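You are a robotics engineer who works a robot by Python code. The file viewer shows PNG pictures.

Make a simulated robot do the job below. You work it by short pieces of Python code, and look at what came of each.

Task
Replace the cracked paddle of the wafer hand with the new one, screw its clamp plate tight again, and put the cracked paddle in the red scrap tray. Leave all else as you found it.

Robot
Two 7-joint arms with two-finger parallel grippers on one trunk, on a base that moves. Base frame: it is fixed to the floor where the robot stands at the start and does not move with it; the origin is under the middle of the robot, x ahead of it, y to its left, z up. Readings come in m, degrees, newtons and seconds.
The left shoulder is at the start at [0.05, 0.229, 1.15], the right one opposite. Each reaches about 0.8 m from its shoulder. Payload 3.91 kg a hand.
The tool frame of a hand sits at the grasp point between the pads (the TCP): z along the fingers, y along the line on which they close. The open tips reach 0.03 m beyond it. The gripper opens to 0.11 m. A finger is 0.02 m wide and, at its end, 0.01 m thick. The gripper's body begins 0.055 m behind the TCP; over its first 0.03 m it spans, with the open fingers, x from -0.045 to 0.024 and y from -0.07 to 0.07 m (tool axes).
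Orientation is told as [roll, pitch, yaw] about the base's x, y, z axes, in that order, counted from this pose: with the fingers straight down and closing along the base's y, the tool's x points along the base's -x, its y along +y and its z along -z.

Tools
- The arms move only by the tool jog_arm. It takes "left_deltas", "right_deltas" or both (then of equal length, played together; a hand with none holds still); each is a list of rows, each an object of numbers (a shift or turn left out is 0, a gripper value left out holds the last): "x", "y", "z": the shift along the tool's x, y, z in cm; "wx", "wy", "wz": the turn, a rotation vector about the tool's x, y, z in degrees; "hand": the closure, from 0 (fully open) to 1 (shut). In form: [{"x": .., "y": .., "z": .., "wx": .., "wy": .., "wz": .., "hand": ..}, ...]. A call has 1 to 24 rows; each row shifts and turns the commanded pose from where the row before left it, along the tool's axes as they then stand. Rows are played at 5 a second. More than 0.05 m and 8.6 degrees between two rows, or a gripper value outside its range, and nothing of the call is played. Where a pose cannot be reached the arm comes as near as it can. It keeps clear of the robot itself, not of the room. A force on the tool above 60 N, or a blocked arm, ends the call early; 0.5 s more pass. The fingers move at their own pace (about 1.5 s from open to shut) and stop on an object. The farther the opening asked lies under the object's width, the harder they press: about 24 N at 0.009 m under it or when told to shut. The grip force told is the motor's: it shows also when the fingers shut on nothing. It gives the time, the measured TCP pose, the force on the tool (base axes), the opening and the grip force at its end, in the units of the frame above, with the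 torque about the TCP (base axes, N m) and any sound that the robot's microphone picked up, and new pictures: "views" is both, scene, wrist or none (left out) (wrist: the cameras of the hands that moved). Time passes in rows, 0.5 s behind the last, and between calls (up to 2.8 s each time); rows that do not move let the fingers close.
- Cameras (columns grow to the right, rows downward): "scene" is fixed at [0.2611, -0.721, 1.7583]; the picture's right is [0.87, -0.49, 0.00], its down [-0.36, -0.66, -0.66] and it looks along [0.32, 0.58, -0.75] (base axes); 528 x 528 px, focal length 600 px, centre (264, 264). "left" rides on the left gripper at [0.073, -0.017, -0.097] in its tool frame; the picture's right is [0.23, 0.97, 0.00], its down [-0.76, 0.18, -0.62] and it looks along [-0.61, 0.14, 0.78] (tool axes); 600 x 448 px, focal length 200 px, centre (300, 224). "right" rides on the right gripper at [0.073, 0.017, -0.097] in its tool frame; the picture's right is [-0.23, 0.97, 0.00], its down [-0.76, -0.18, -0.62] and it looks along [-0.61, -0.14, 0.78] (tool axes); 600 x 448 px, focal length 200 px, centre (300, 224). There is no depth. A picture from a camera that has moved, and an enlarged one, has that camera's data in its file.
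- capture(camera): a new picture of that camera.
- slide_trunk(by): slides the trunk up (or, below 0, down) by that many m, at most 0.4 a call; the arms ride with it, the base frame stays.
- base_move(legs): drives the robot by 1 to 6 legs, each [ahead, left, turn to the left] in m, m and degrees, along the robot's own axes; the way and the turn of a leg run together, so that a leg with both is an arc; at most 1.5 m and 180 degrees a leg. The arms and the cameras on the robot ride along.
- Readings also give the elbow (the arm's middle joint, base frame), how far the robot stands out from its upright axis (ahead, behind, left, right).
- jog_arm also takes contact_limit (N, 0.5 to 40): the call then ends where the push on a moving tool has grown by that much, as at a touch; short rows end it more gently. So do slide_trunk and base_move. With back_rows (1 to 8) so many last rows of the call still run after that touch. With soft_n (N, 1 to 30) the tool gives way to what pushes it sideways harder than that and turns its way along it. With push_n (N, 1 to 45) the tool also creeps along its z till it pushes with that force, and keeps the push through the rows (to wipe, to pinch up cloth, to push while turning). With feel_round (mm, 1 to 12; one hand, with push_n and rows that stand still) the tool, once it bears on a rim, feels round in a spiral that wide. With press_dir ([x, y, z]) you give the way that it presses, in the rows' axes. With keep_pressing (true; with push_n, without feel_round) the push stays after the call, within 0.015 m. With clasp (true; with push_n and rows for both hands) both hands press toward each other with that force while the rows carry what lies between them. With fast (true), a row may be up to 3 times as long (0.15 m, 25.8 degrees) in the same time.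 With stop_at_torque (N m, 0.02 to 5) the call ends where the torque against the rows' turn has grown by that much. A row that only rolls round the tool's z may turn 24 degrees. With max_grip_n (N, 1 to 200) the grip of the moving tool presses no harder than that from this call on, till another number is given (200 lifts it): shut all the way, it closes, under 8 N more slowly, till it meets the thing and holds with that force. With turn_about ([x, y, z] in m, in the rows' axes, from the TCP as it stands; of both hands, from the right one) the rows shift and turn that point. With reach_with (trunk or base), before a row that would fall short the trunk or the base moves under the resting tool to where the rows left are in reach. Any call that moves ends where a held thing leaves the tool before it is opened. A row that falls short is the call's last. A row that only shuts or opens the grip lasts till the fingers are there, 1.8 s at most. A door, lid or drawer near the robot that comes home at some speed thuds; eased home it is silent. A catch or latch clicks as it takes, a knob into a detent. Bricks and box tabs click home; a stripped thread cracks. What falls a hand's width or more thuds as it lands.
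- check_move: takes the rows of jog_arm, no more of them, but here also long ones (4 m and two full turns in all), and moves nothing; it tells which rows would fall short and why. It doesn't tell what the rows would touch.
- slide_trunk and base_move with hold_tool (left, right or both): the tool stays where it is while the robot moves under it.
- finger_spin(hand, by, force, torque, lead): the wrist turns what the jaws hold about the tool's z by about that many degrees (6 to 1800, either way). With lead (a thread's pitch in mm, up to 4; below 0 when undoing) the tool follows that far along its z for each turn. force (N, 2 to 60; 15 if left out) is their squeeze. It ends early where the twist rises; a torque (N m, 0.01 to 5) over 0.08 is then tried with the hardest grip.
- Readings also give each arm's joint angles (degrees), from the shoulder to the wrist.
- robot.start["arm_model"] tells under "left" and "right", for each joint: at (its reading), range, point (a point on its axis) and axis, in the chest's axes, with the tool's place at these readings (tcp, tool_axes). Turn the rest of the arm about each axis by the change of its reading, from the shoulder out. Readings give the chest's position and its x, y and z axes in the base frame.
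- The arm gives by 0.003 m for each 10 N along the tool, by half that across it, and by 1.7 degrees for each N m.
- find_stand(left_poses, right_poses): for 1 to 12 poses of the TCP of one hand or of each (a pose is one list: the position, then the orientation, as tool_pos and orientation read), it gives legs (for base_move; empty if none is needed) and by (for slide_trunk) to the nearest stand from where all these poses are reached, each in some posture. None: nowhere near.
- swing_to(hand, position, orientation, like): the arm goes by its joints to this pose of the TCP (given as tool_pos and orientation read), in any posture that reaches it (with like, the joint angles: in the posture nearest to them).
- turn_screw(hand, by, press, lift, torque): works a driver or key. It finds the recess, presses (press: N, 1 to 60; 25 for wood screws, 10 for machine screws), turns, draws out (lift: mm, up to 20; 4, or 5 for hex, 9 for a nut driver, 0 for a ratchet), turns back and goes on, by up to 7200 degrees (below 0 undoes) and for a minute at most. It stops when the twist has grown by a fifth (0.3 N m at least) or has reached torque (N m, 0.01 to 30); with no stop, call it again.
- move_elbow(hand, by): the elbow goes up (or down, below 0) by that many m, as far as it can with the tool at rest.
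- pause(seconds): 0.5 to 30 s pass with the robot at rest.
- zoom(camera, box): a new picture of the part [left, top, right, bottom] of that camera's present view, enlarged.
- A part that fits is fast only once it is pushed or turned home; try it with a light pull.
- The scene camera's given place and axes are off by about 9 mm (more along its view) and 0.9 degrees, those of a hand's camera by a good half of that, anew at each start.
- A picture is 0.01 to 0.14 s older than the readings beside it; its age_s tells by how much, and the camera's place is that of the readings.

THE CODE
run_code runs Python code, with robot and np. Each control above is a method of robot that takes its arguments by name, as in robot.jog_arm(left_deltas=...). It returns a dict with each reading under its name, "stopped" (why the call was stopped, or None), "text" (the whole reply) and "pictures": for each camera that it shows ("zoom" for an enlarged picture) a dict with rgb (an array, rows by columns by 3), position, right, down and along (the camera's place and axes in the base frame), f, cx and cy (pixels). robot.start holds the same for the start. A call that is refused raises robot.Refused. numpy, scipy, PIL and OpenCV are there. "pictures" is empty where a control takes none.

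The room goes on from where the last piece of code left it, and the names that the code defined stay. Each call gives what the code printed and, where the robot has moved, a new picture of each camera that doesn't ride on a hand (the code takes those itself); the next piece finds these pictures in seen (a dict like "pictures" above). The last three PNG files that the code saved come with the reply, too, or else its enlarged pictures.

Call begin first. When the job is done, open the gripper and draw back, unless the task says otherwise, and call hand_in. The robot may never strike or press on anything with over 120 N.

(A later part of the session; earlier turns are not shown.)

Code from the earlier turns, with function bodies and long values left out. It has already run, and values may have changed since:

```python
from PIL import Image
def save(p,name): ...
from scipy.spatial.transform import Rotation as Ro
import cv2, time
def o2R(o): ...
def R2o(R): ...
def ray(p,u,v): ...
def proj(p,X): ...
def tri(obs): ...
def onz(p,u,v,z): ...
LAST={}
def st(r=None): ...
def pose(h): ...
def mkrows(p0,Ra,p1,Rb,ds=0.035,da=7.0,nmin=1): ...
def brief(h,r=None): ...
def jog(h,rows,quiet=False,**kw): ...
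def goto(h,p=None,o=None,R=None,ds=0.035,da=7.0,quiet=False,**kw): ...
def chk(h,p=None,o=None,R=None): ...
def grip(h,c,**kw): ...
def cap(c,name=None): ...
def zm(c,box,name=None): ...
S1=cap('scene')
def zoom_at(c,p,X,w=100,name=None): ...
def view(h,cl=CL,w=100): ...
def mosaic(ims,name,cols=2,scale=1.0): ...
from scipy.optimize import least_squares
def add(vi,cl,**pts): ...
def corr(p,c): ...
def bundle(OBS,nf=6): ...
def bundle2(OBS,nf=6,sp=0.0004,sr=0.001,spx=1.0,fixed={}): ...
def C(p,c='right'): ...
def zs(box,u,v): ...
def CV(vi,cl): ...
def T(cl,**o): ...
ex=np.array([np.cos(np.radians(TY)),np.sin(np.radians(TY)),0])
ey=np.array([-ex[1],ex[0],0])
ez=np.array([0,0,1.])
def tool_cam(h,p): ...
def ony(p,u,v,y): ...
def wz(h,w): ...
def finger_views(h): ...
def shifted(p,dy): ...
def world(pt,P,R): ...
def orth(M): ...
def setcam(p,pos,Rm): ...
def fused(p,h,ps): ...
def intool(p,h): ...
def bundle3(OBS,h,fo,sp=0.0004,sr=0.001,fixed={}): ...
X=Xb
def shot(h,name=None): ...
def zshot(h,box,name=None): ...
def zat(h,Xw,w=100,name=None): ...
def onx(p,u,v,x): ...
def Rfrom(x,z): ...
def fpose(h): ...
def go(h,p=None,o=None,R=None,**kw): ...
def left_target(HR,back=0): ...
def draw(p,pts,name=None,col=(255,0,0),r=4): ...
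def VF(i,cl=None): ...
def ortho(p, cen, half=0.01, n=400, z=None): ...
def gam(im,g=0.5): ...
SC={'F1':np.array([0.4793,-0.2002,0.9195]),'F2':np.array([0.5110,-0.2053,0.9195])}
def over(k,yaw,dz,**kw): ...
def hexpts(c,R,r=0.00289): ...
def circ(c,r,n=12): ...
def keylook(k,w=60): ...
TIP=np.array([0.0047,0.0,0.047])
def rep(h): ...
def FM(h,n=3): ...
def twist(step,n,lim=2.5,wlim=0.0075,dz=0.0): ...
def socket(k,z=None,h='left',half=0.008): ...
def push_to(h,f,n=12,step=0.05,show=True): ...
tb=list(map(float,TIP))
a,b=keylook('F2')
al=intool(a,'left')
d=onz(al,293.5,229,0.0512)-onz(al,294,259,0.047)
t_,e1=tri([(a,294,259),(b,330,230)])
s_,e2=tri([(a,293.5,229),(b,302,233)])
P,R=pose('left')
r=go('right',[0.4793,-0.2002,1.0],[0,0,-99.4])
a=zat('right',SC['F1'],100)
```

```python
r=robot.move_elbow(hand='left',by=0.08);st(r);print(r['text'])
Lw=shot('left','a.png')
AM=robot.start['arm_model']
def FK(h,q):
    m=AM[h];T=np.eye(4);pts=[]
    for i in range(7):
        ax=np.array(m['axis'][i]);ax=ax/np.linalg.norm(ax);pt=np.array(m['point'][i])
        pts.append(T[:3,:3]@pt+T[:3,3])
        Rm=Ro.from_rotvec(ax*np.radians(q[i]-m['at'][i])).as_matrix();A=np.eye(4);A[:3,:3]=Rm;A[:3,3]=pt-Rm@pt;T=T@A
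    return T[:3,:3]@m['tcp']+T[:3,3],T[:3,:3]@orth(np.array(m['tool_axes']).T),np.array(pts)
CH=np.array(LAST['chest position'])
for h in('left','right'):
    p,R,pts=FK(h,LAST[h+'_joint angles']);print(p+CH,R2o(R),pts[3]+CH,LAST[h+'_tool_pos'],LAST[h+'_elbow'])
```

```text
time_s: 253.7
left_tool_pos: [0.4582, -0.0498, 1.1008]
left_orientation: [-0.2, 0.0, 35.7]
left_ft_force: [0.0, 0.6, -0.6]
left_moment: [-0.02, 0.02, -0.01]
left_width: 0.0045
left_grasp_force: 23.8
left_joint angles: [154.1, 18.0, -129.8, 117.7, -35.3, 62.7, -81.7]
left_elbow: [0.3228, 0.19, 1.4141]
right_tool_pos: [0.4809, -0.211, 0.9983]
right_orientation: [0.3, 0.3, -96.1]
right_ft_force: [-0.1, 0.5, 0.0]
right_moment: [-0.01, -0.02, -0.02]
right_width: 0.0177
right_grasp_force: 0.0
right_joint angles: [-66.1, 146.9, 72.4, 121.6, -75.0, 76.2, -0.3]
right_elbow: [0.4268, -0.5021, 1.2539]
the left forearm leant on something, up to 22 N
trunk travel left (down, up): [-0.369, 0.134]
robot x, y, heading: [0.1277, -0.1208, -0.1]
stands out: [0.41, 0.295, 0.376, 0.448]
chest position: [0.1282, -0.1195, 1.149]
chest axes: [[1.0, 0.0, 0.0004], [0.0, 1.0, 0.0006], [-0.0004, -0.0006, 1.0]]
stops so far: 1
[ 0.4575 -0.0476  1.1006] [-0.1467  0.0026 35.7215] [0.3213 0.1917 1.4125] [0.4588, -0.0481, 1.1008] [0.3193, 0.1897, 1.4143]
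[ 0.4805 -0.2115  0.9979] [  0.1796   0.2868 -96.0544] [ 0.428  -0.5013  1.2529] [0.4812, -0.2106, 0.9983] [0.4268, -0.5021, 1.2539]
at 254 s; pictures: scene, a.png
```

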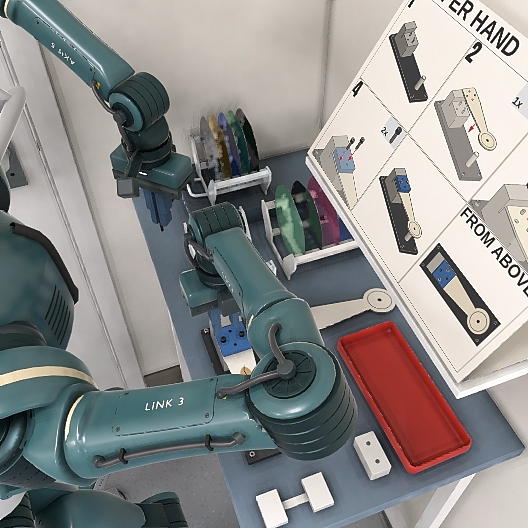

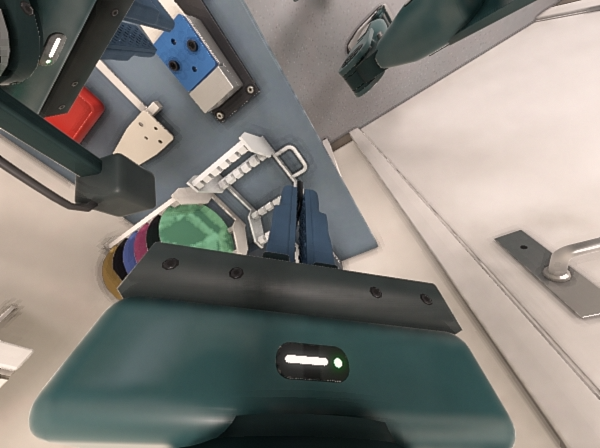

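```python
def IKfam(h,p,R,ch=None,n=150,seed=0):
    ch=np.array(LAST['chest position']) if ch is None else np.array(ch)
    rg=np.array(AM[h]['range']);rs=np.random.RandomState(seed);out=[]
    def res(q):
        pp,RR,_=FK(h,q);return np.r_[(pp+ch-p)*100,Ro.from_matrix(R.T@RR).as_rotvec()*20]
    for i in range(n):
        s=least_squares(res,rs.uniform(rg[:,0],rg[:,1]),bounds=(rg[:,0],rg[:,1]),max_nfev=40,x_scale=30)
        if s.cost<1e-4:
            q=s.x;out.append((np.min(np.minimum(q-rg[:,0],rg[:,1]-q)[:6]),q,FK(h,q)[2][3]+ch))
    out.sort(key=lambda o:-o[0]);return out
t=time.time()
for ch in ([0.128,-0.12,1.149],[0.07,-0.12,1.149],[0.128,-0.12,1.249],[0.128,-0.12,1.05]):
    o=IKfam('right',np.array([0.4793,-0.2002,0.944]),o2R([0,0,-99]),ch,n=30)
    print(ch,len(o))
    for m,q,e in o[:7]: print('  ',round(m),np.round(q),e)
print(time.time()-t)
```

```text
[0.128, -0.12, 1.149] 4
   23 [ 111.   28. -116.  121.  -81.   68.    6.] [ 0.4442 -0.4775  1.2445]
   22 [ 121.   23. -125.  121.  -74.   58.    3.] [ 0.4348 -0.4541  1.2887]
   5 [  65.   29.  -67.  121. -104.  110.    4.] [ 0.4357 -0.4814  1.0371]
   0 [  60.   26.  -61.  121. -108.  115.    3.] [ 0.4296 -0.4713  1.014 ]
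[0.07, -0.12, 1.149] 6
   31 [ 110.   26. -116.  108.  -77.   69.   -5.] [ 0.3923 -0.468   1.2394]
   26 [ 88.  31. -91. 108. -92.  89.  -3.] [ 0.397  -0.4893  1.1412]
   13 [  74.   29.  -74.  108. -101.  102.   -5.] [ 0.3911 -0.4815  1.0753]
   10 [  70.   28.  -70.  108. -104.  105.   -5.] [ 0.3885 -0.4768  1.0591]
   1 [  61.   24.  -59.  108. -111.  114.   -8.] [ 0.3796 -0.4595  1.0191]
   0 [  60.   23.  -58.  108.   68. -115.  171.] [ 0.3783 -0.4568  1.0142]
[0.128, -0.12, 1.249] 8
   28 [  87.   29. -110.  116.   78.  -72. -172.] [ 0.4568 -0.4845  1.2292]
   28 [  76.   32.  -97.  116. -107.   82.    6.] [ 0.4432 -0.4951  1.1797]
   25 [  66.   32.  -87.  116. -112.   90.    3.] [ 0.4288 -0.4965  1.1401]
   12 [  50.   29.  -70.  116. -122.  103.   -4.] [ 0.3978 -0.4836  1.0757]
   11 [ 111.   15. -136.  116.  -87.   45.   11.] [ 0.4662 -0.4143  1.3446]
   1 [  38.   23.  -56.  116. -132.  114.  -12.] [ 0.3657 -0.4568  1.0262]
   1 [  38.   23.  -56.  116. -132.  114.  -12.] [ 0.3654 -0.4565  1.0258]
[0.128, -0.12, 1.05] 7
   24 [105.  32. -89. 118. -75.  91.   5.] [ 0.4411 -0.4981  1.1209]
   21 [102.  32. -87. 118. -76.  94.   6.] [ 0.444  -0.4978  1.1098]
   14 [ 93.  31. -77. 118. -80. 101.   8.] [ 0.4525 -0.4929  1.0711]
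   11 [ 148.   15. -136.  118.  140.  -53.  161.] [ 0.3497 -0.4144  1.3004]
   10 [  89.   30.  -72.  118.   98. -105. -172.] [ 0.4556 -0.4884  1.052 ]
   9 [ 88.  30. -72. 118. -83. 106.   8.] [ 0.4561 -0.4873  1.048 ]
   1 [ 80.  27. -63. 119. -87. 114.   9.] [ 0.4597 -0.4741  1.0117]
27.642126321792603
at 254 s; pictures: none, as the robot has not moved
```

```python
go('right',[0.48,-0.26,1.05],[0,0,-99])
r=go('right',[0.47,-0.42,1.08],[0,0,-99]);print(r['right_joint angles'],r['right_elbow'])
def IKnear(h,p,R,q0):
    ch=np.array(LAST['chest position']);rg=np.array(AM[h]['range']);q0=np.array(q0,float)
    def res(q):
        pp,RR,_=FK(h,q);return np.r_[(pp+ch-p)*100,Ro.from_matrix(R.T@RR).as_rotvec()*20,(q-q0)*1e-4]
    return least_squares(res,np.clip(q0,rg[:,0]+1,rg[:,1]-1),bounds=(rg[:,0],rg[:,1]),x_scale=30).x
def simswing(h,q0,q1):
    ch=np.array(LAST['chest position'])
    for s in np.linspace(0,1,7):
        p,R,pts=FK(h,(1-s)*np.array(q0)+s*np.array(q1));print(round(s,2),'tcp',p+ch,np.round(R2o(R)),'elb',pts[3]+ch,'wr',pts[5]+ch)
q0=LAST['right_joint angles'];P,R=pose('right')
q1=IKnear('right',P,R,[q0[0]+170,180-q0[1],q0[2]-180,*q0[3:]]);print(q1)
simswing('right',q0,q1)
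```

```text
right pos [ 0.4815 -0.2606  1.0496] ori [ -0.38   0.04 -98.92] F [-0.1  -0.06  0.33] M [ 0.01 -0.02  0.02] w 0.0177 g 0.0 stop None
right pos [ 0.4682 -0.4201  1.0801] ori [  0.12   0.06 -98.96] F [-0.23 -0.09 -0.06] M [0.03 0.03 0.02] w 0.0177 g 0.0 stop None
[-39.8, 108.6, 59.0, 124.1, -68.3, 95.8, -31.5] [0.2614, -0.6352, 1.2305]
[ 136.0727   71.6626 -116.3999  124.1404  -68.9197   97.0343  -30.5267]
0.0 tcp [ 0.468  -0.4213  1.0801] [  0.   0. -99.] elb [ 0.2613 -0.6367  1.2318] wr [ 0.4676 -0.4215  1.2701]
0.17 tcp [ 0.453  -0.467   1.0821] [   1.    2. -109.] elb [ 0.2102 -0.6491  1.2222] wr [ 0.4487 -0.473   1.2719]
0.33 tcp [ 0.4437 -0.4801  1.0703] [  -1.    8. -113.] elb [ 0.1866 -0.6568  1.1888] wr [ 0.4371 -0.5058  1.2584]
0.5 tcp [ 0.4476 -0.4631  1.0579] [  -4.   13. -112.] elb [ 0.1968 -0.6588  1.1569] wr [ 0.4421 -0.5077  1.2425]
0.67 tcp [ 0.4578 -0.4328  1.0557] [  -4.   14. -106.] elb [ 0.229  -0.6554  1.1491] wr [ 0.4572 -0.4817  1.2393]
0.83 tcp [ 0.4656 -0.4121  1.0636] [  -2.   10. -100.] elb [ 0.2597 -0.6476  1.1748] wr [ 0.4681 -0.4448  1.2508]
1.0 tcp [ 0.4682 -0.4201  1.0801] [  0.   0. -99.] elb [ 0.2647 -0.6374  1.2257] wr [ 0.4678 -0.4202  1.2701]
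at 259 s; pictures: scene
```

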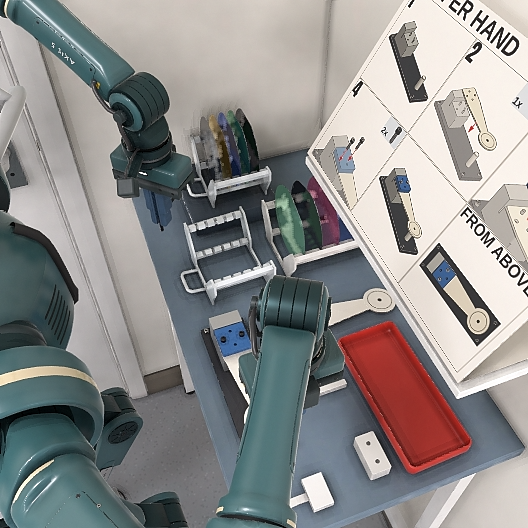

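```python
r=robot.swing_to(hand='right',position=[0.468,-0.42,1.08],orientation=[0,0,-99],like=[float(x) for x in q1]);st(r);print(r['text'])
def wall(): return float(np.array(LAST['left_elbow'])@ey)
for i in range(3):
    jog('left',[dict(z=-2.0)],quiet=True);print(LAST['left_tool_pos'],LAST['left_elbow'],wall(),LAST['stopped'])
    if wall()>0.26: break
```

```text
time_s: 264.7
left_tool_pos: [0.4588, -0.048, 1.1006]
left_orientation: [-0.1, 0.1, 35.7]
left_ft_force: [0.8, -0.6, -0.1]
left_moment: [0.02, 0.03, 0.0]
left_width: 0.0045
left_grasp_force: 23.6
left_joint angles: [154.3, 17.8, -130.2, 117.8, -35.0, 62.5, -81.9]
left_elbow: [0.3215, 0.1891, 1.4157]
right_tool_pos: [0.4682, -0.4197, 1.0802]
right_orientation: [0.0, 0.1, -98.9]
right_ft_force: [0.7, -0.1, 0.3]
right_moment: [-0.05, 0.01, 0.0]
right_width: 0.0177
right_grasp_force: 0.0
right_joint angles: [129.1, 72.5, -108.5, 124.0, -69.9, 99.3, -29.8]
right_elbow: [0.2694, -0.6422, 1.2145]
trunk travel left (down, up): [-0.369, 0.134]
robot x, y, heading: [0.1277, -0.1208, -0.1]
stands out: [0.399, 0.295, 0.376, 0.585]
chest position: [0.129, -0.1199, 1.1493]
chest axes: [[1.0, 0.0, -0.0001], [0.0, 1.0, 0.0], [0.0001, 0.0, 1.0]]
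stops so far: 1
[0.4574, -0.0484, 1.1212] [0.3242, 0.199, 1.4109] 0.24927813711852084 None
[0.4582, -0.0481, 1.1429] [0.324, 0.2107, 1.4046] 0.26078836621687407 None
at 266 s; pictures: scene
```

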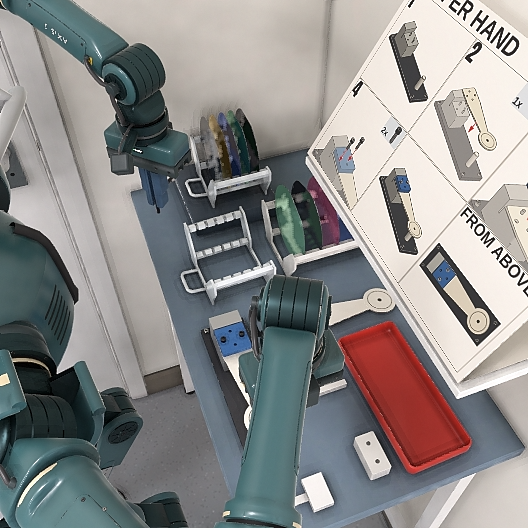

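```python
r=robot.move_elbow(hand='left',by=0.03);st(r);print(LAST['left_elbow'],wall(),LAST['left_joint angles'])
_jog=jog
def jog(h,rows,quiet=False,**kw):
    r=_jog(h,rows,quiet,**kw)
    extra=[l for l in r['text'].split('\n') if not any(l.startswith(s) for s in('time_s','left_','right_','trunk','robot x','stands','chest','stops so','left joints','right joints','stopped in row'))]
    if extra: print('NOTE',extra)
    if wall()>0.272: print('WALL',wall())
    return r
chk('right',[0.4793,-0.2002,1.0],[0,0,-99.4])
r=go('right',[0.4793,-0.2002,1.0],[0,0,-99.4]);print(r['right_joint angles'],r['right_elbow'],wall())
r=go('right',[0.4793,-0.2002,0.955],[0,0,-99.4],ds=0.015);print(r['right_joint angles'],r['right_elbow'],wall())
a=zat('right',SC['F1'],100);draw(a,circ(SC['F1'],0.005)+circ(SC['F2'],0.005),'a.png',r=2)
```

```text
[0.2907, 0.1831, 1.4276] 0.2281202200138757 [160.5, 16.6, -131.7, 113.5, -27.6, 67.6, -87.9]
every row is in reach
right pos [ 0.479  -0.1996  0.9993] ori [ -0.04  -0.08 -99.4 ] F [ 0.41  0.26 -0.21] M [ 0.   -0.02 -0.01] w 0.0177 g 0.0 stop None
[117.0, 29.7, -110.3, 120.5, -72.3, 73.6, 3.5] [0.4284, -0.4861, 1.2693] 0.22759426874062388
right pos [ 0.4802 -0.2011  0.9558] ori [ -0.11  -0.04 -99.41] F [ 0.12  0.09 -0.12] M [0.02 0.02 0.02] w 0.0177 g 0.0 stop None
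[112.1, 28.7, -113.9, 120.9, -79.1, 69.6, 5.6] [0.44, -0.4822, 1.2483] 0.22759426874062388
at 272 s; pictures: scene, a.png
```

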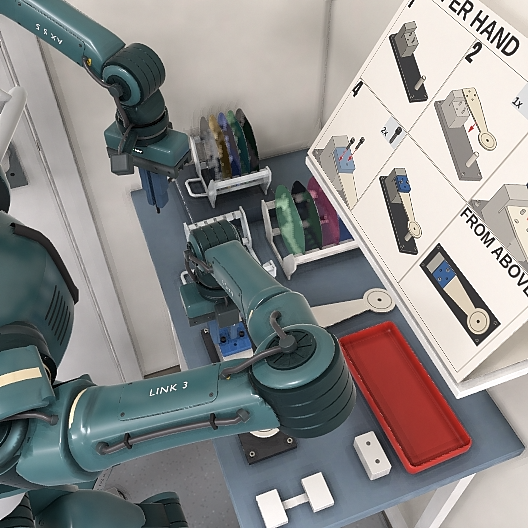

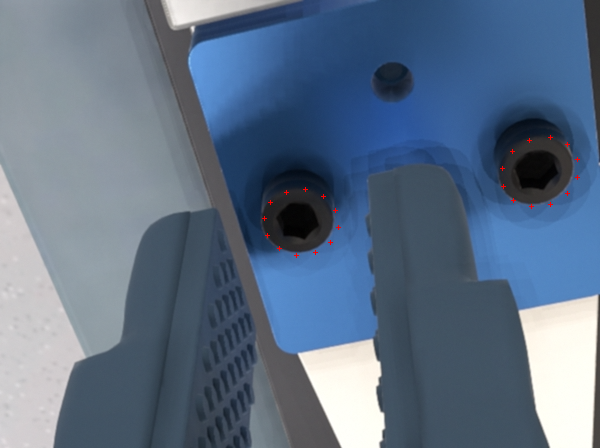

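```python
jog('right',[dict(z=0.4)]*2,contact_limit=4)
for i in range(14):
    jog('right',[dict(z=0.05)],quiet=True);F_,M_=FM('right',1);print(i,LAST['right_tool_pos'],F_)
    if F_[2]>2: break
rep('right')
a=zat('right',SC['F1'],100,'a.png')
```

```text
right pos [ 0.48   -0.2019  0.9467] ori [ -0.2  -0.1 -99.4] F [-0.2  0.1 -0.3] M [ 0.02  0.01 -0.02] w 0.0177 g 0.1 stop None
0 [0.4799, -0.2019, 0.9467] [-0.02  0.06  0.18]
1 [0.481, -0.2027, 0.9458] [ 0.06 -0.14  0.06]
2 [0.481, -0.2026, 0.9459] [-0.04  0.18  0.03]
3 [0.4801, -0.2027, 0.945] [-0.16 -0.32 -0.31]
4 [0.4798, -0.202, 0.9433] [-0.35  0.17 -0.44]
5 [0.4798, -0.202, 0.9433] [-0.15  0.18 -0.13]
6 [0.4798, -0.202, 0.9433] [ 0.09 -0.11 -0.07]
7 [0.4816, -0.2014, 0.9431] [ 0.22  0.11 -0.02]
8 [0.4816, -0.2014, 0.9431] [-0.33  0.35 -0.02]
9 [0.4817, -0.2013, 0.9429] [0.29 0.11 2.35]
right pos [ 0.4809 -0.2016  0.9427] ori [  0.02  -0.03 -99.43] F [ 0.15 -0.16  2.6 ] M [-0.01 -0.04  0.02] w 0.0177 g 0.1 t 281.9
at 282 s; pictures: scene, a.png
```

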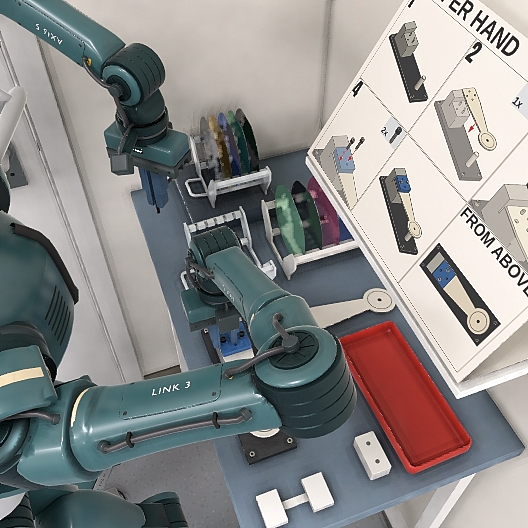

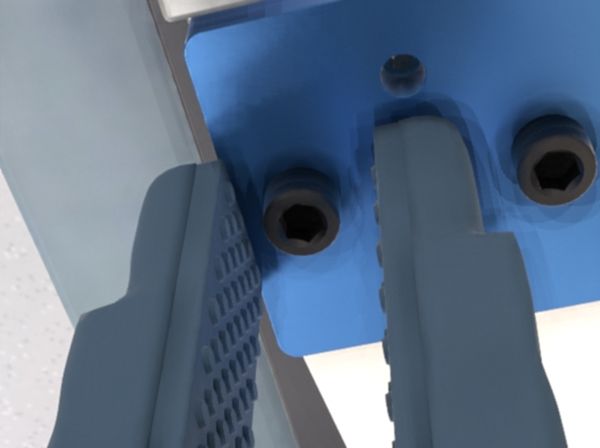

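```python
at=intool(a,'right');hd=onz(at,302,221,0.0228);print(hd,onz(at,557,172,0.0228),onz(at,403,75,0.029))
jog('right',[dict(z=-0.16)],quiet=True)
jog('right',[dict(x=float(hd[0]*100),y=float(hd[1]*100))],quiet=True)
rep('right')
r=robot.finger_spin(hand='right',by=-720,force=15,lead=-1.0);st(r);print(r['text'])
a=zat('right',SC['F1'],100,'a.png')
```

```text
[ 0.002  -0.0012  0.0228] [0.0017 0.0305 0.0228] [0.0154 0.0145 0.029 ]
right pos [ 0.4793 -0.1989  0.9448] ori [ -0.06  -0.01 -99.44] F [-0.42 -0.41  0.  ] M [ 0.   -0.01 -0.01] w 0.0177 g 0.1 t 284.0
time_s: 336.4
left_tool_pos: [0.4584, -0.0479, 1.1426]
left_orientation: [-0.1, 0.1, 35.7]
left_ft_force: [-0.2, -0.3, -0.3]
left_mean force: [-0.03, -0.03, -0.21]
left_moment: [0.02, 0.03, 0.02]
left_width: 0.0045
left_grasp_force: 24.1
left_joint angles: [160.4, 16.7, -131.6, 113.4, -27.7, 67.7, -87.9]
left_elbow: [0.2905, 0.1826, 1.4273]
right_tool_pos: [0.479, -0.1993, 0.9474]
right_orientation: [0.8, -0.2, -98.8]
right_ft_force: [-0.7, -0.2, 0.5]
right_mean force: [0.27, 0.08, -0.06]
right_moment: [0.01, -0.01, -0.01]
right_width: 0.0164
right_grasp_force: 0.1
right_joint angles: [82.2, 32.3, -84.3, 121.4, -95.6, 95.0, 7.2]
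right_elbow: [0.4485, -0.4966, 1.1151]
trunk travel left (down, up): [-0.369, 0.134]
robot x, y, heading: [0.1277, -0.1208, -0.1]
stands out: [0.408, 0.295, 0.37, 0.437]
chest position: [0.1277, -0.1198, 1.1488]
chest axes: [[1.0, 0.0, 0.0], [0.0, 1.0, 0.0], [0.0, 0.0, 1.0]]
stops so far: 1
fingers rolled: -720.0
strokes: 6
at 337 s; pictures: scene, a.png
```

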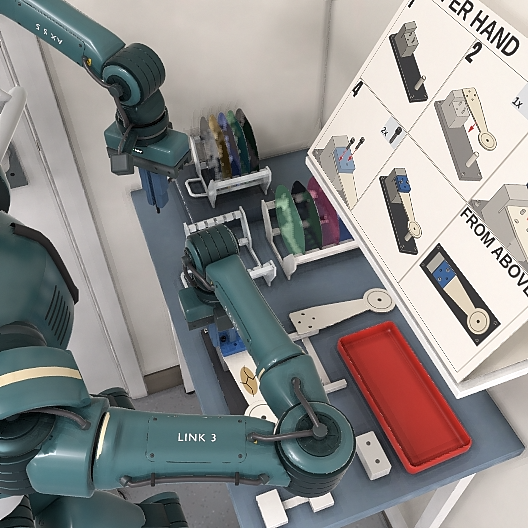

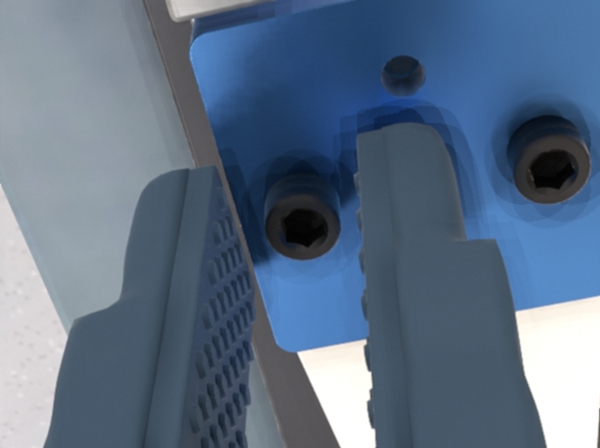

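```python
def tail(r): print([l for l in r['text'].split('\n') if not any(l.startswith(s) for s in('time_s','left_','right_','trunk','robot x','stands','chest'))])
r=robot.move_elbow(hand='right',by=0.1);st(r);rep('right');print(LAST['right_elbow'])
at=intool(zat('right',SC['F1'],100,'b.png'),'right')
r=robot.finger_spin(hand='right',by=-1440,force=15,lead=-1.0);st(r);tail(r);rep('right');print(LAST['right_elbow'],wall())
a=zat('right',SC['F1'],100,'a.png')
```

```text
right pos [ 0.4793 -0.1997  0.9473] ori [  0.8   -0.21 -98.76] F [-0.12 -0.31  0.2 ] M [ 0.   -0.05  0.  ] w 0.0164 g 0.0 t 338.7
[0.45, -0.4874, 1.2168]
['stops so far: 1', 'fingers rolled: -1060.0', 'strokes: 7', 'stopped: it has come off its thread and is still held']
right pos [ 0.4793 -0.2004  0.9555] ori [-0.46 -0.05 61.58] F [ 0.3  -0.15  0.  ] M [-0.02  0.01  0.01] w 0.0077 g 18.0 t 404.6
[0.4518, -0.4956, 1.118] 0.22732963900695868
at 405 s; pictures: scene, b.png, a.png
```

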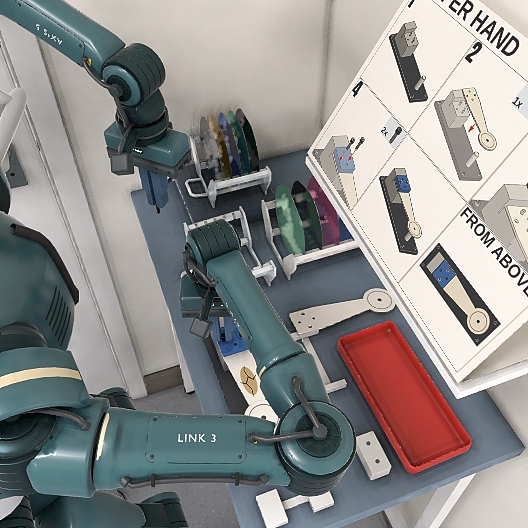

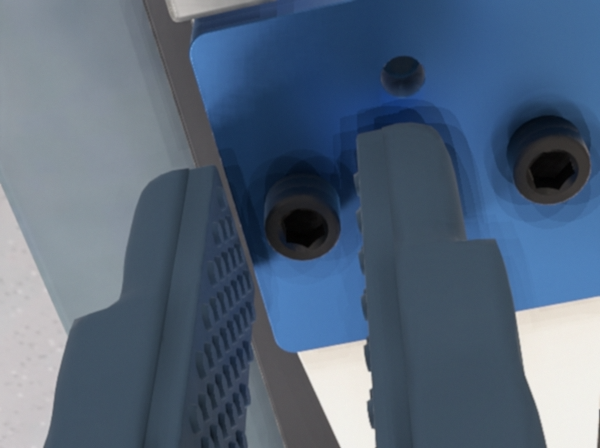

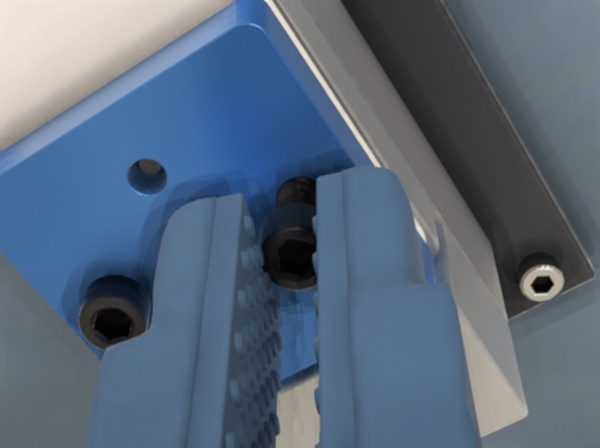

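```python
r=jog('right',[dict(z=-0.4)]*7,contact_limit=5)
rep('right')
def ztool(h,pt,w=60,name=None):
    st();p=cap(h);q=intool(p,h);z=zoom_at(h,q,pt,w,name);return intool(z,h)
s1=ztool('right',[0,0,0.035],70);s1['rgb']=gam(s1['rgb'],0.6)
draw(s1,circ([0,0,0.0235],0.005)+circ([0,0,0.0495],0.003),'a.png',r=2)
mosaic([socket('F1',0.9135,'right',0.012)],'b.png',cols=1)
```

```text
right pos [ 0.4781 -0.2005  0.9836] ori [-0.5 -0.1 61.6] F [0.6 0.1 0.3] M [-0.03  0.02  0.01] w 0.0077 g 18.0 stop None
right pos [ 0.4786 -0.1999  0.9837] ori [-0.46  0.   61.6 ] F [0.37 0.53 0.38] M [ 0.01  0.01 -0.01] w 0.0077 g 17.4 t 407.4
at 408 s; pictures: scene, a.png, b.png
```

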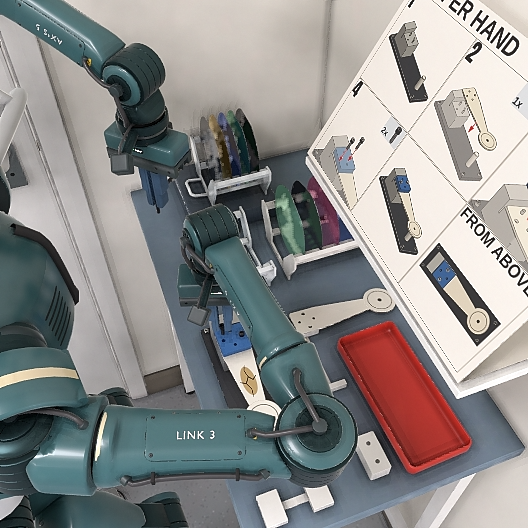

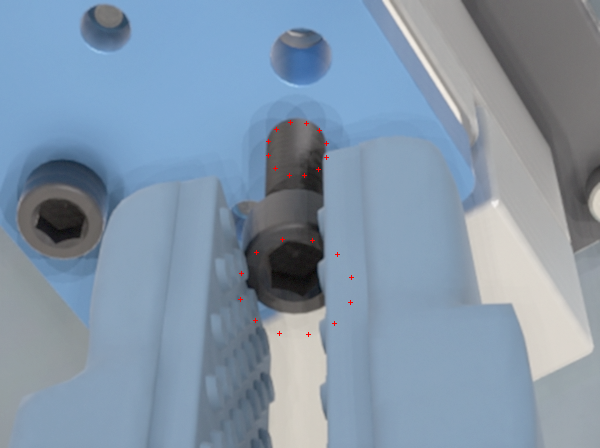

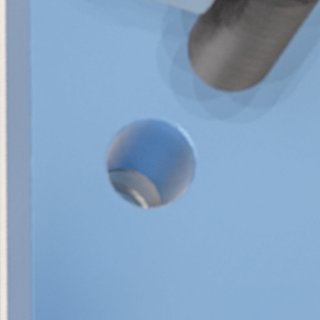

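```python
P,R=fpose('right');pts=[P+R@[0,0,z] for z in (0.0235,0.0295,0.0495)]
s=C(cap('scene'),'scene');z=C(zoom_at('scene',s,pts[1],60),'scene');z['rgb']=gam(z['rgb'],0.6);draw(z,pts,'a.png',r=3)
z2=zat('left',pts[1],80);z2['rgb']=gam(z2['rgb'],0.6);draw(z2,pts,'b.png',r=3)
```

```text
at 409 s; pictures: scene, a.png, b.png
```

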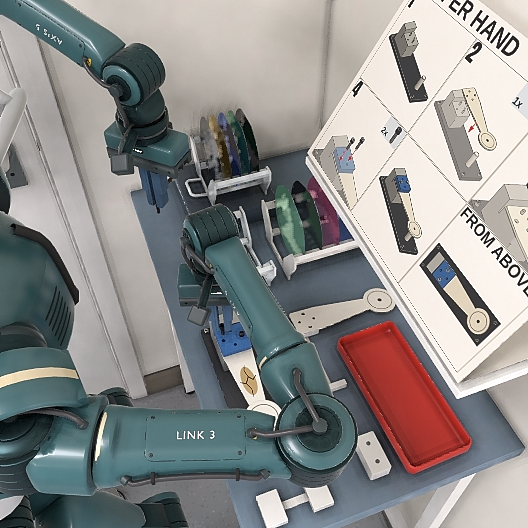

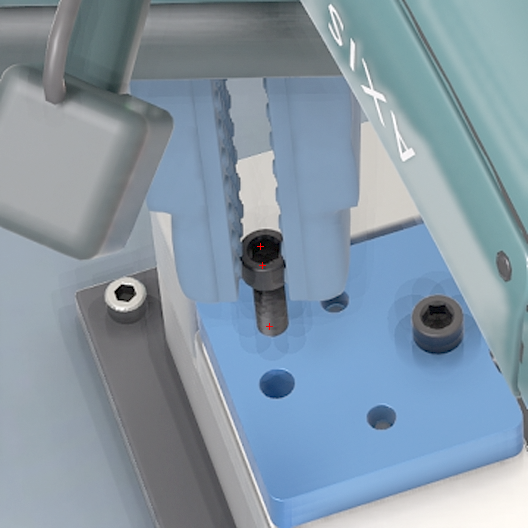

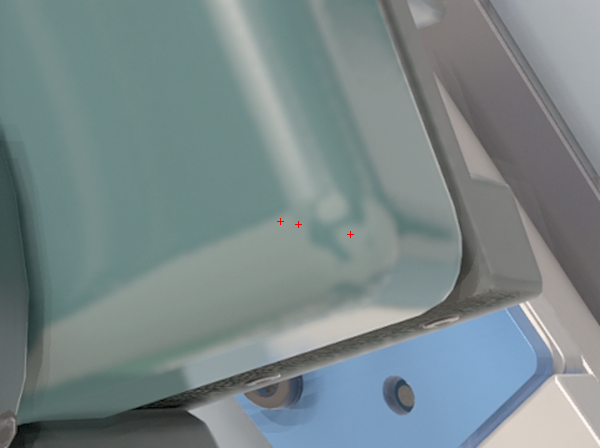

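```python
r=jog('right',[dict(z=0.4)]*7,contact_limit=4)
rep('right')
for i in range(12):
    jog('right',[dict(z=0.05)],quiet=True);F_,M_=FM('right',1);print(i,LAST['right_tool_pos'],F_)
    if F_[2]>0.9 or i==5: break
s2=ztool('right',[0,0,0.035],70);s2['rgb']=gam(s2['rgb'],0.6);save(s2,'a.png')
```

```text
right pos [ 0.4795 -0.1992  0.9555] ori [-0.5  0.  61.6] F [ 0.1  0.  -0.2] M [-0.02 -0.01 -0.01] w 0.0077 g 18.4 stop None
right pos [ 0.4792 -0.1993  0.9555] ori [-0.5   0.   61.54] F [-0.28 -0.36 -0.17] M [ 0.    0.01 -0.01] w 0.0077 g 18.4 t 411.9
0 [0.4795, -0.1992, 0.9556] [0.3  0.27 0.23]
1 [0.4795, -0.1991, 0.9556] [ 0.09  0.01 -0.21]
2 [0.4796, -0.2007, 0.9539] [0.26 0.02 0.09]
3 [0.4796, -0.2007, 0.954] [ 0.15  0.2  -0.19]
4 [0.48, -0.1988, 0.9527] [ 0.29  0.17 -0.43]
5 [0.4796, -0.1998, 0.9529] [ 0.16  0.08 -0.24]
at 418 s; pictures: scene, a.png
```

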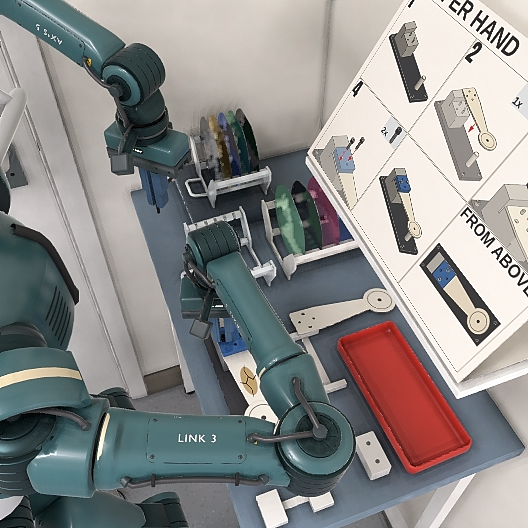

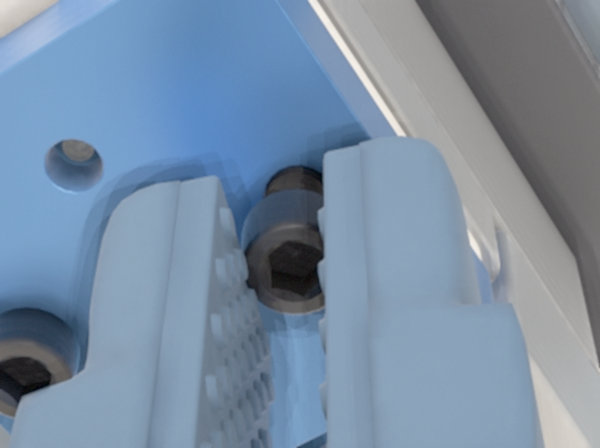

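```python
grip('right',1-0.018/0.11,max_grip_n=200)
s2=ztool('right',[0,0,0.035],70);s2['rgb']=gam(s2['rgb'],0.6);save(s2,'b.png')
jog('right',[dict(z=-0.8)]*3)
r=robot.move_elbow(hand='right',by=0.1);st(r)
go('right',[0.495,-0.2025,0.98],[0,0,-20])
r=go('right',[0.5110,-0.2053,0.975],[0,0,-99.4]);print(r['right_joint angles'],r['right_elbow'])
r=go('right',[0.5110,-0.2053,0.9535],[0,0,-99.4],ds=0.008,contact_limit=4)
a=zat('right',(SC['F1']+SC['F2'])/2,100);a['rgb']=gam(a['rgb'],0.6);draw(a,circ(SC['F1']+[0,0,0.005],0.005)+circ(SC['F2'],0.005),'a.png',r=2)
```

```text
right pos [ 0.4796 -0.1998  0.9529] ori [-0.5  0.  61.6] F [-0.8 -0.4  0.9] M [0.01 0.02 0.01] w 0.0177 g 0.1 stop None
right pos [ 0.4811 -0.1994  0.9769] ori [-0.5  0.  61.6] F [-0.3  0.9 -0.7] M [-0.04 -0.01  0.01] w 0.0177 g 0.0 stop None
right pos [ 0.4937 -0.2036  0.9806] ori [ -0.     0.13 -19.91] F [ 0.12 -0.01 -0.24] M [ 0.02  0.01 -0.01] w 0.0177 g 0.0 stop None
right pos [ 0.5122 -0.2048  0.9748] ori [ -0.06  -0.   -99.57] F [ 0.21  0.01 -0.24] M [ 0.03 -0.01  0.01] w 0.0177 g 0.1 stop None
[116.9, 27.7, -116.6, 114.6, -72.8, 69.0, -2.2] [0.4327, -0.479, 1.266]
right pos [ 0.5109 -0.2049  0.9529] ori [ -0.02   0.02 -99.55] F [0.   0.01 0.08] M [ 0.01 -0.01 -0.04] w 0.0177 g 0.1 stop None
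at 431 s; pictures: scene, b.png, a.png
```

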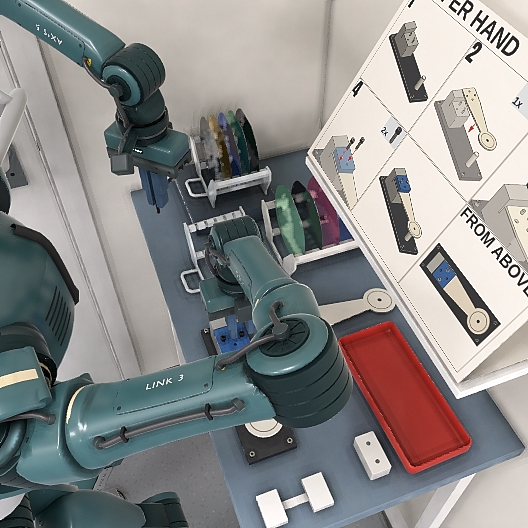

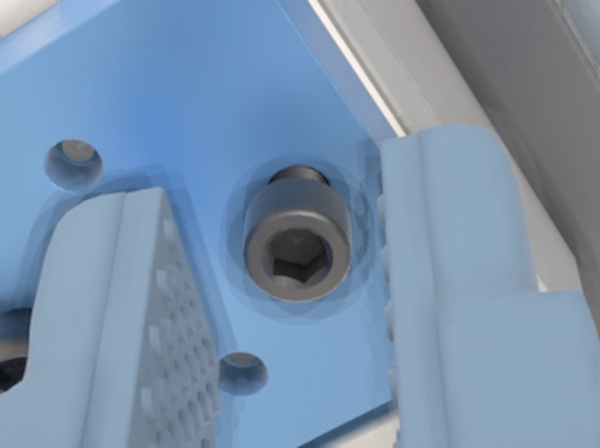

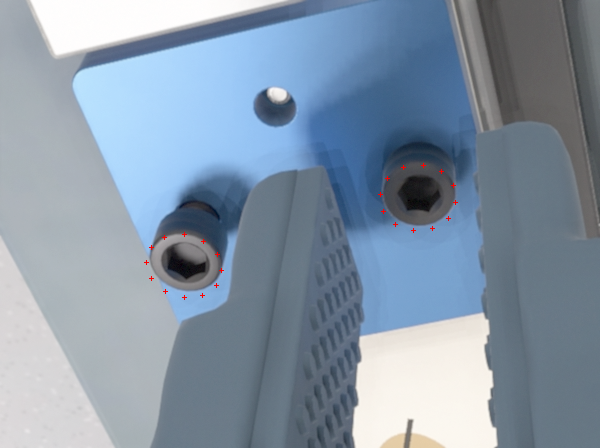

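```python
def touch(h,n=16,step=0.05,f=1.5,show=False):
    for i in range(n):
        jog(h,[dict(z=step)],quiet=True);F_,M_=FM(h,1)
        if show: print(i,LAST[h+'_tool_pos'],F_)
        if F_[2]>f: print('touch after',i+1,F_,LAST[h+'_tool_pos']);return True
    print('no touch',LAST[h+'_tool_pos']);return False
jog('right',[dict(z=0.35)]*2,contact_limit=4)
touch('right')
a=ztool('right',[0,0,0.025],70);a['rgb']=gam(a['rgb'],0.6);draw(a,circ([0,0,0.0228],0.005),'a.png',r=2)
```

```text
right pos [ 0.5111 -0.2052  0.9466] ori [ -0.1   0.  -99.6] F [ 0.3 -0.1  1. ] M [-0.01 -0.04  0.  ] w 0.0177 g 0.0 stop None
touch after 7 [0.14 0.13 1.74] [0.5106, -0.2048, 0.9421]
at 439 s; pictures: scene, a.png
```

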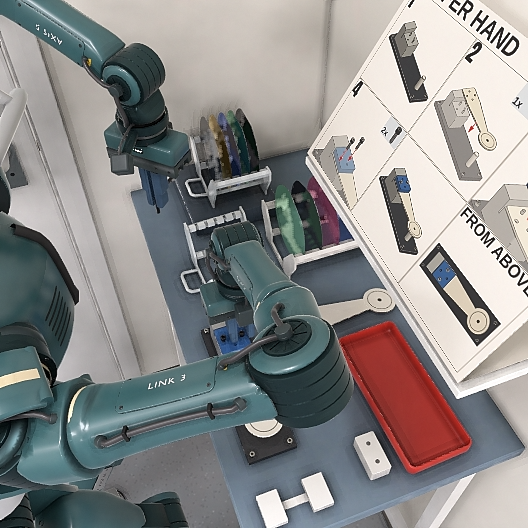

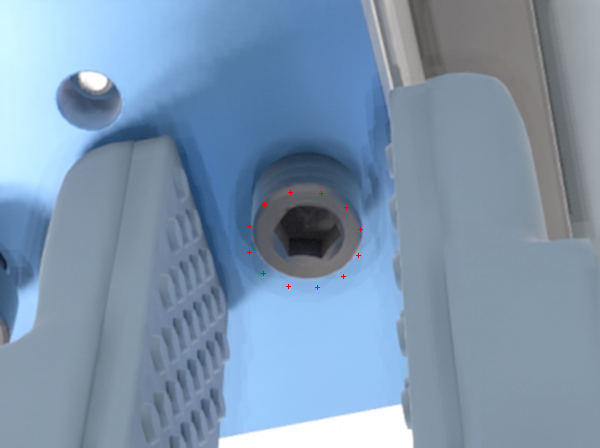

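```python
hd=onz(a,307,231,0.0228);print(hd)
jog('right',[dict(z=-0.15)],quiet=True)
jog('right',[dict(x=float(hd[0]*100),y=float(hd[1]*100))],quiet=True)
r=robot.finger_spin(hand='right',by=-1080,force=15,lead=-1.0);st(r);tail(r);rep('right');print(LAST['right_elbow'],wall())
a=ztool('right',[0,0,0.025],70);a['rgb']=gam(a['rgb'],0.6);draw(a,circ([0,0,0.0238],0.005),'b.png',r=2)
if 'come off' not in r['text']:
    r=robot.move_elbow(hand='right',by=0.1);st(r)
    r=robot.finger_spin(hand='right',by=-1080,force=15,lead=-1.0);st(r);tail(r);rep('right');print(LAST['right_elbow'],wall())
    a=ztool('right',[0,0,0.025],70);a['rgb']=gam(a['rgb'],0.6);draw(a,circ([0,0,0.0238],0.005),'a.png',r=2)
```

```text
[0.0009 0.0005 0.0228]
['stops so far: 1', 'fingers rolled: -1050.0', 'strokes: 7']
right pos [ 0.5111 -0.2054  0.9465] ori [ 0.68  0.32 51.4 ] F [-0.39  0.22 -0.08] M [ 0.01 -0.01  0.  ] w 0.0166 g 0.0 t 507.0
[0.4468, -0.4983, 1.1162] 0.22830186348878864
['stops so far: 1', 'fingers rolled: -720.0', 'strokes: 5', 'stopped: it has come off its thread and is still held']
right pos [ 0.511  -0.2049  0.9538] ori [ 0.29  0.29 52.21] F [-0.02  0.12 -0.15] M [-0.01  0.01  0.  ] w 0.0085 g 15.6 t 558.0
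[0.4487, -0.499, 1.1323] 0.23142358265821972
at 559 s; pictures: scene, b.png, a.png
```

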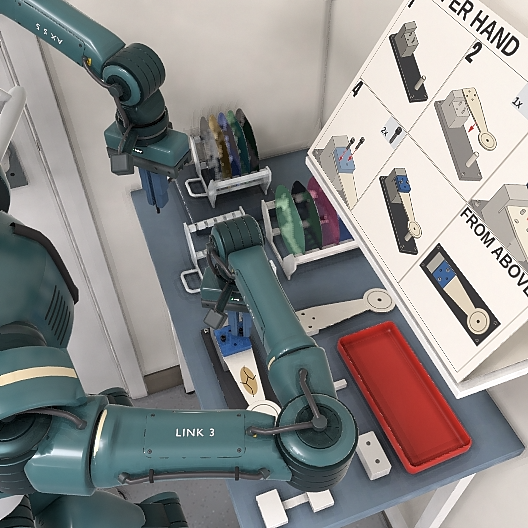

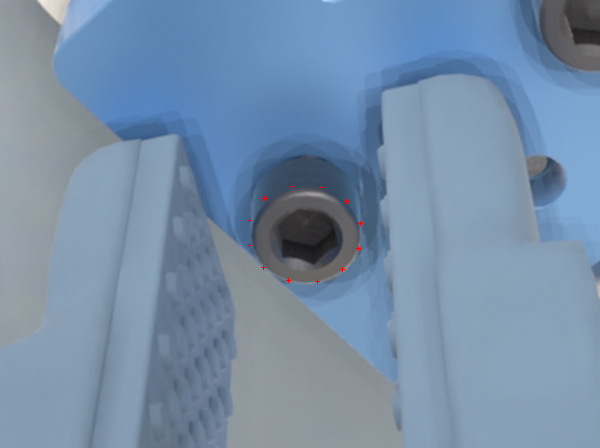

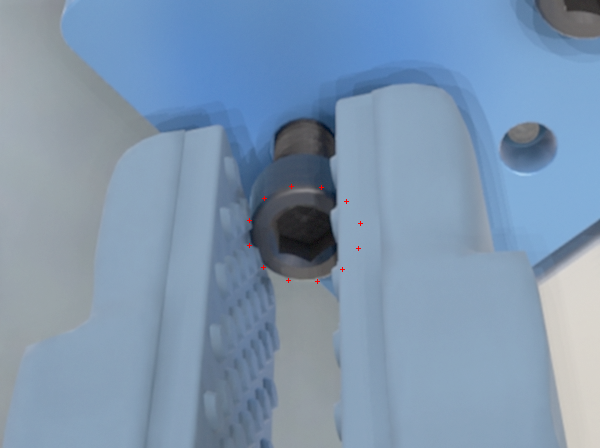

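```python
jog('right',[dict(z=0.1)]*3,contact_limit=3)
grip('right',1-0.018/0.11,max_grip_n=200)
jog('right',[dict(z=-0.8)]*3)
r=robot.move_elbow(hand='right',by=0.1);st(r)
go('right',[0.4953,-0.2027,0.985],[0,0,-20])
r=go('right',[0.4953,-0.2027,0.985],[0,0,-99.4]);print(r['right_joint angles'],r['right_elbow'])
def TW(a,b,z=0.85): return a*ex+b*ey+z*ez
def WT(p): return np.array([np.dot(p,ex),np.dot(p,ey),p[2]])
def topmap(p,z,name,c=(0.64,-0.2),half=0.24,n=960):
    im=np.ascontiguousarray(ortho(p,TW(*c,z),half,n));s=n/2/half
    for v in np.arange(0.4,0.9,0.05):
        u=int((v-c[0]+half)*s);cv2.line(im,(u,0),(u,n),(255,255,0),1);cv2.putText(im,'%.2f'%v,(u+2,12),0,0.4,(255,255,0))
    for v in np.arange(-0.45,0.1,0.05):
        u=int((c[1]+half-v)*s);cv2.line(im,(0,u),(n,u),(255,255,0),1);cv2.putText(im,'%.2f'%v,(2,u-2),0,0.4,(255,255,0))
    Image.fromarray(im).save(name)
topmap(C(S1,'scene'),0.852,'a.png')
CC=(X['E1']+X['E2'])/2;print(WT(CC),WT(X['D1']),WT(X['D2']),WT(X['B']),WT(X['A']))
a=zat('right',CC,110);a['rgb']=gam(a['rgb'],0.7);save(a,'b.png')
mosaic([ortho(VF(i,'clamp'),CC,0.04,400) for i in (1,10,13,15)],'c.png',cols=4)
```

```text
right pos [ 0.5112 -0.2055  0.9505] ori [ 0.3  0.3 52.2] F [-0.5  0.8  0. ] M [ 0.   -0.05  0.  ] w 0.0085 g 15.9 stop None
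right pos [ 0.5112 -0.2055  0.9505] ori [ 0.3  0.3 52.2] F [ 0.3 -0.7  0.7] M [-0.02 -0.01 -0.05] w 0.0177 g 0.1 stop None
right pos [ 0.5108 -0.2054  0.9737] ori [ 0.3  0.3 52.2] F [ 0.3 -0.1 -0.4] M [0.03 0.02 0.01] w 0.0177 g 0.0 stop None
right pos [ 0.4958 -0.2022  0.9859] ori [  0.09   0.04 -20.05] F [ 0.51 -0.07  0.03] M [-0.02  0.01  0.02] w 0.0177 g 0.1 stop None
right pos [ 0.495  -0.2032  0.9853] ori [ -0.1    0.08 -99.35] F [-0.32 -0.29 -0.05] M [ 0.01 -0.01 -0.02] w 0.0177 g 0.1 stop None
[125.1, 24.9, -123.3, 117.9, -67.0, 62.4, -2.6] [0.42, -0.4644, 1.3052]
[ 0.5218 -0.1191  0.9135] [ 0.6521 -0.0988  0.8658] [ 0.6801 -0.0986  0.8641] [ 0.8141 -0.098   0.8566] [ 0.522  -0.2672  0.9038]
at 570 s; pictures: scene, a.png, b.png, c.png
```

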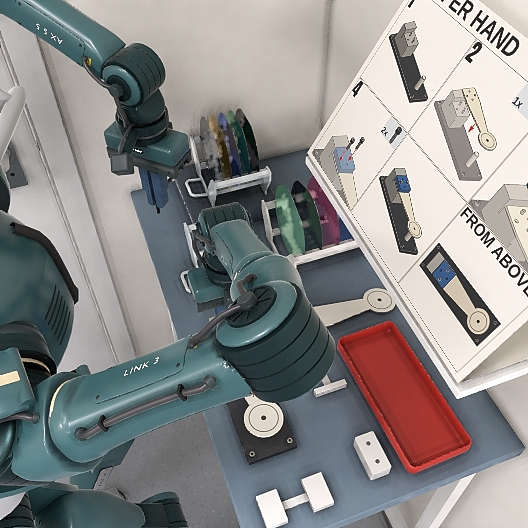

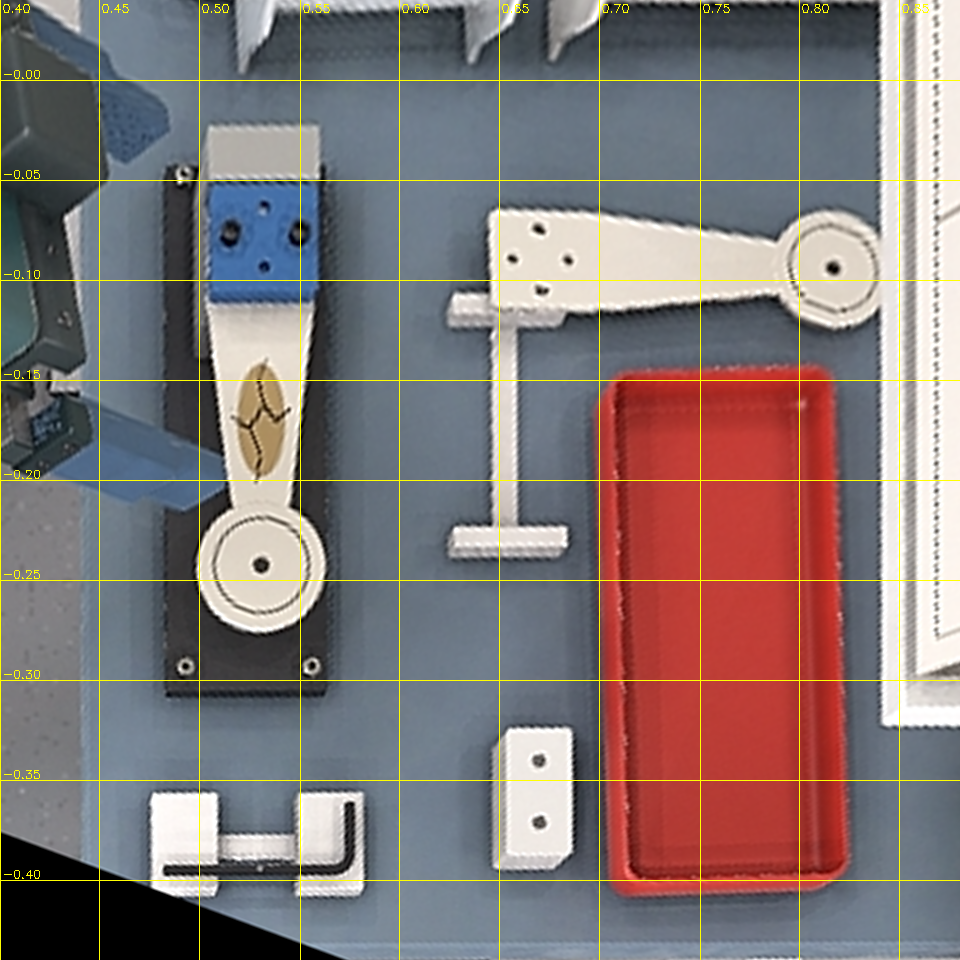

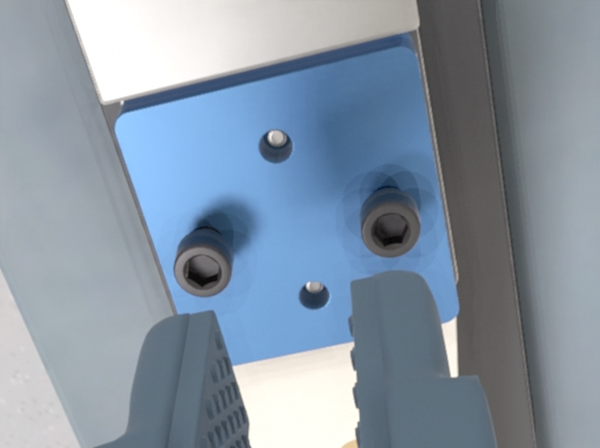

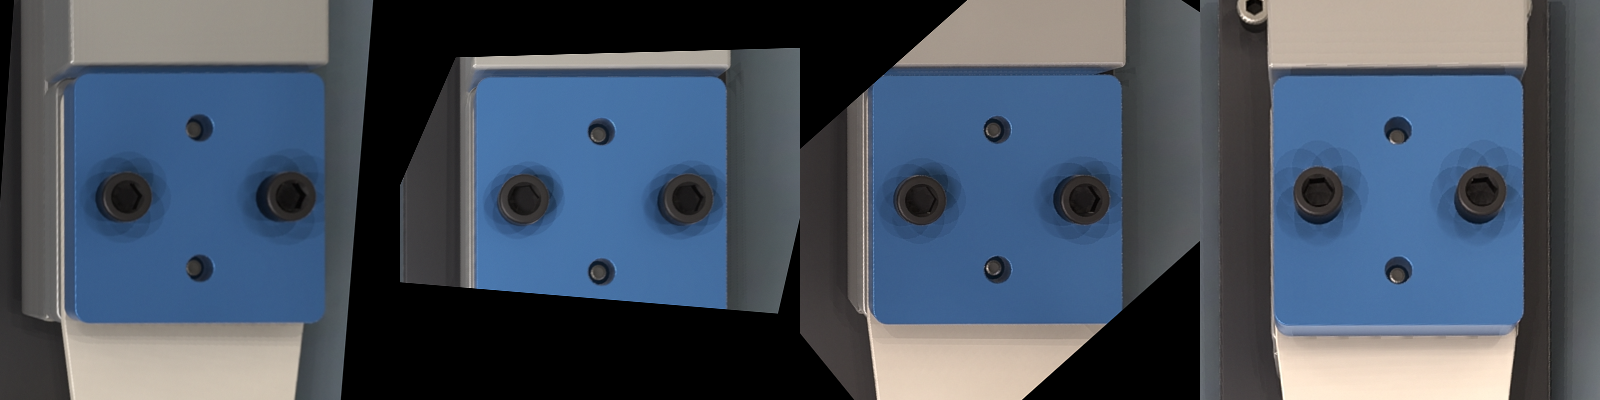

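```python
grip('right',1-0.062/0.11)
go('right',[CC[0],CC[1],0.96],[0,0,-99.4],ds=0.015)
go('right',[CC[0],CC[1],0.936],[0,0,-99.4],ds=0.006,contact_limit=4)
a=ztool('right',[0,0,0.022],130);a['rgb']=gam(a['rgb'],0.7)
draw(a,[[0.014,0,0.0225],[-0.014,0,0.0225]]+[[sx*0.025,sy*0.025,0.0225] for sx in(1,-1) for sy in (1,-1)],'a.png',r=3)
```

```text
right pos [ 0.4946 -0.2036  0.9849] ori [ -0.1   0.1 -99.4] F [0.  0.3 0.4] M [-0.02 -0.02 -0.01] w 0.0617 g 0.1 stop None
right pos [ 0.4956 -0.2039  0.9591] ori [ -0.02   0.16 -99.39] F [-0.13  0.1  -0.14] M [-0.01 -0.03 -0.01] w 0.0617 g 0.0 stop None
right pos [ 0.4952 -0.202   0.9363] ori [  0.02  -0.3  -99.28] F [-0.15 -0.55  0.19] M [ 0.03  0.01 -0.01] w 0.0617 g 0.1 stop None
at 576 s; pictures: scene, a.png
```

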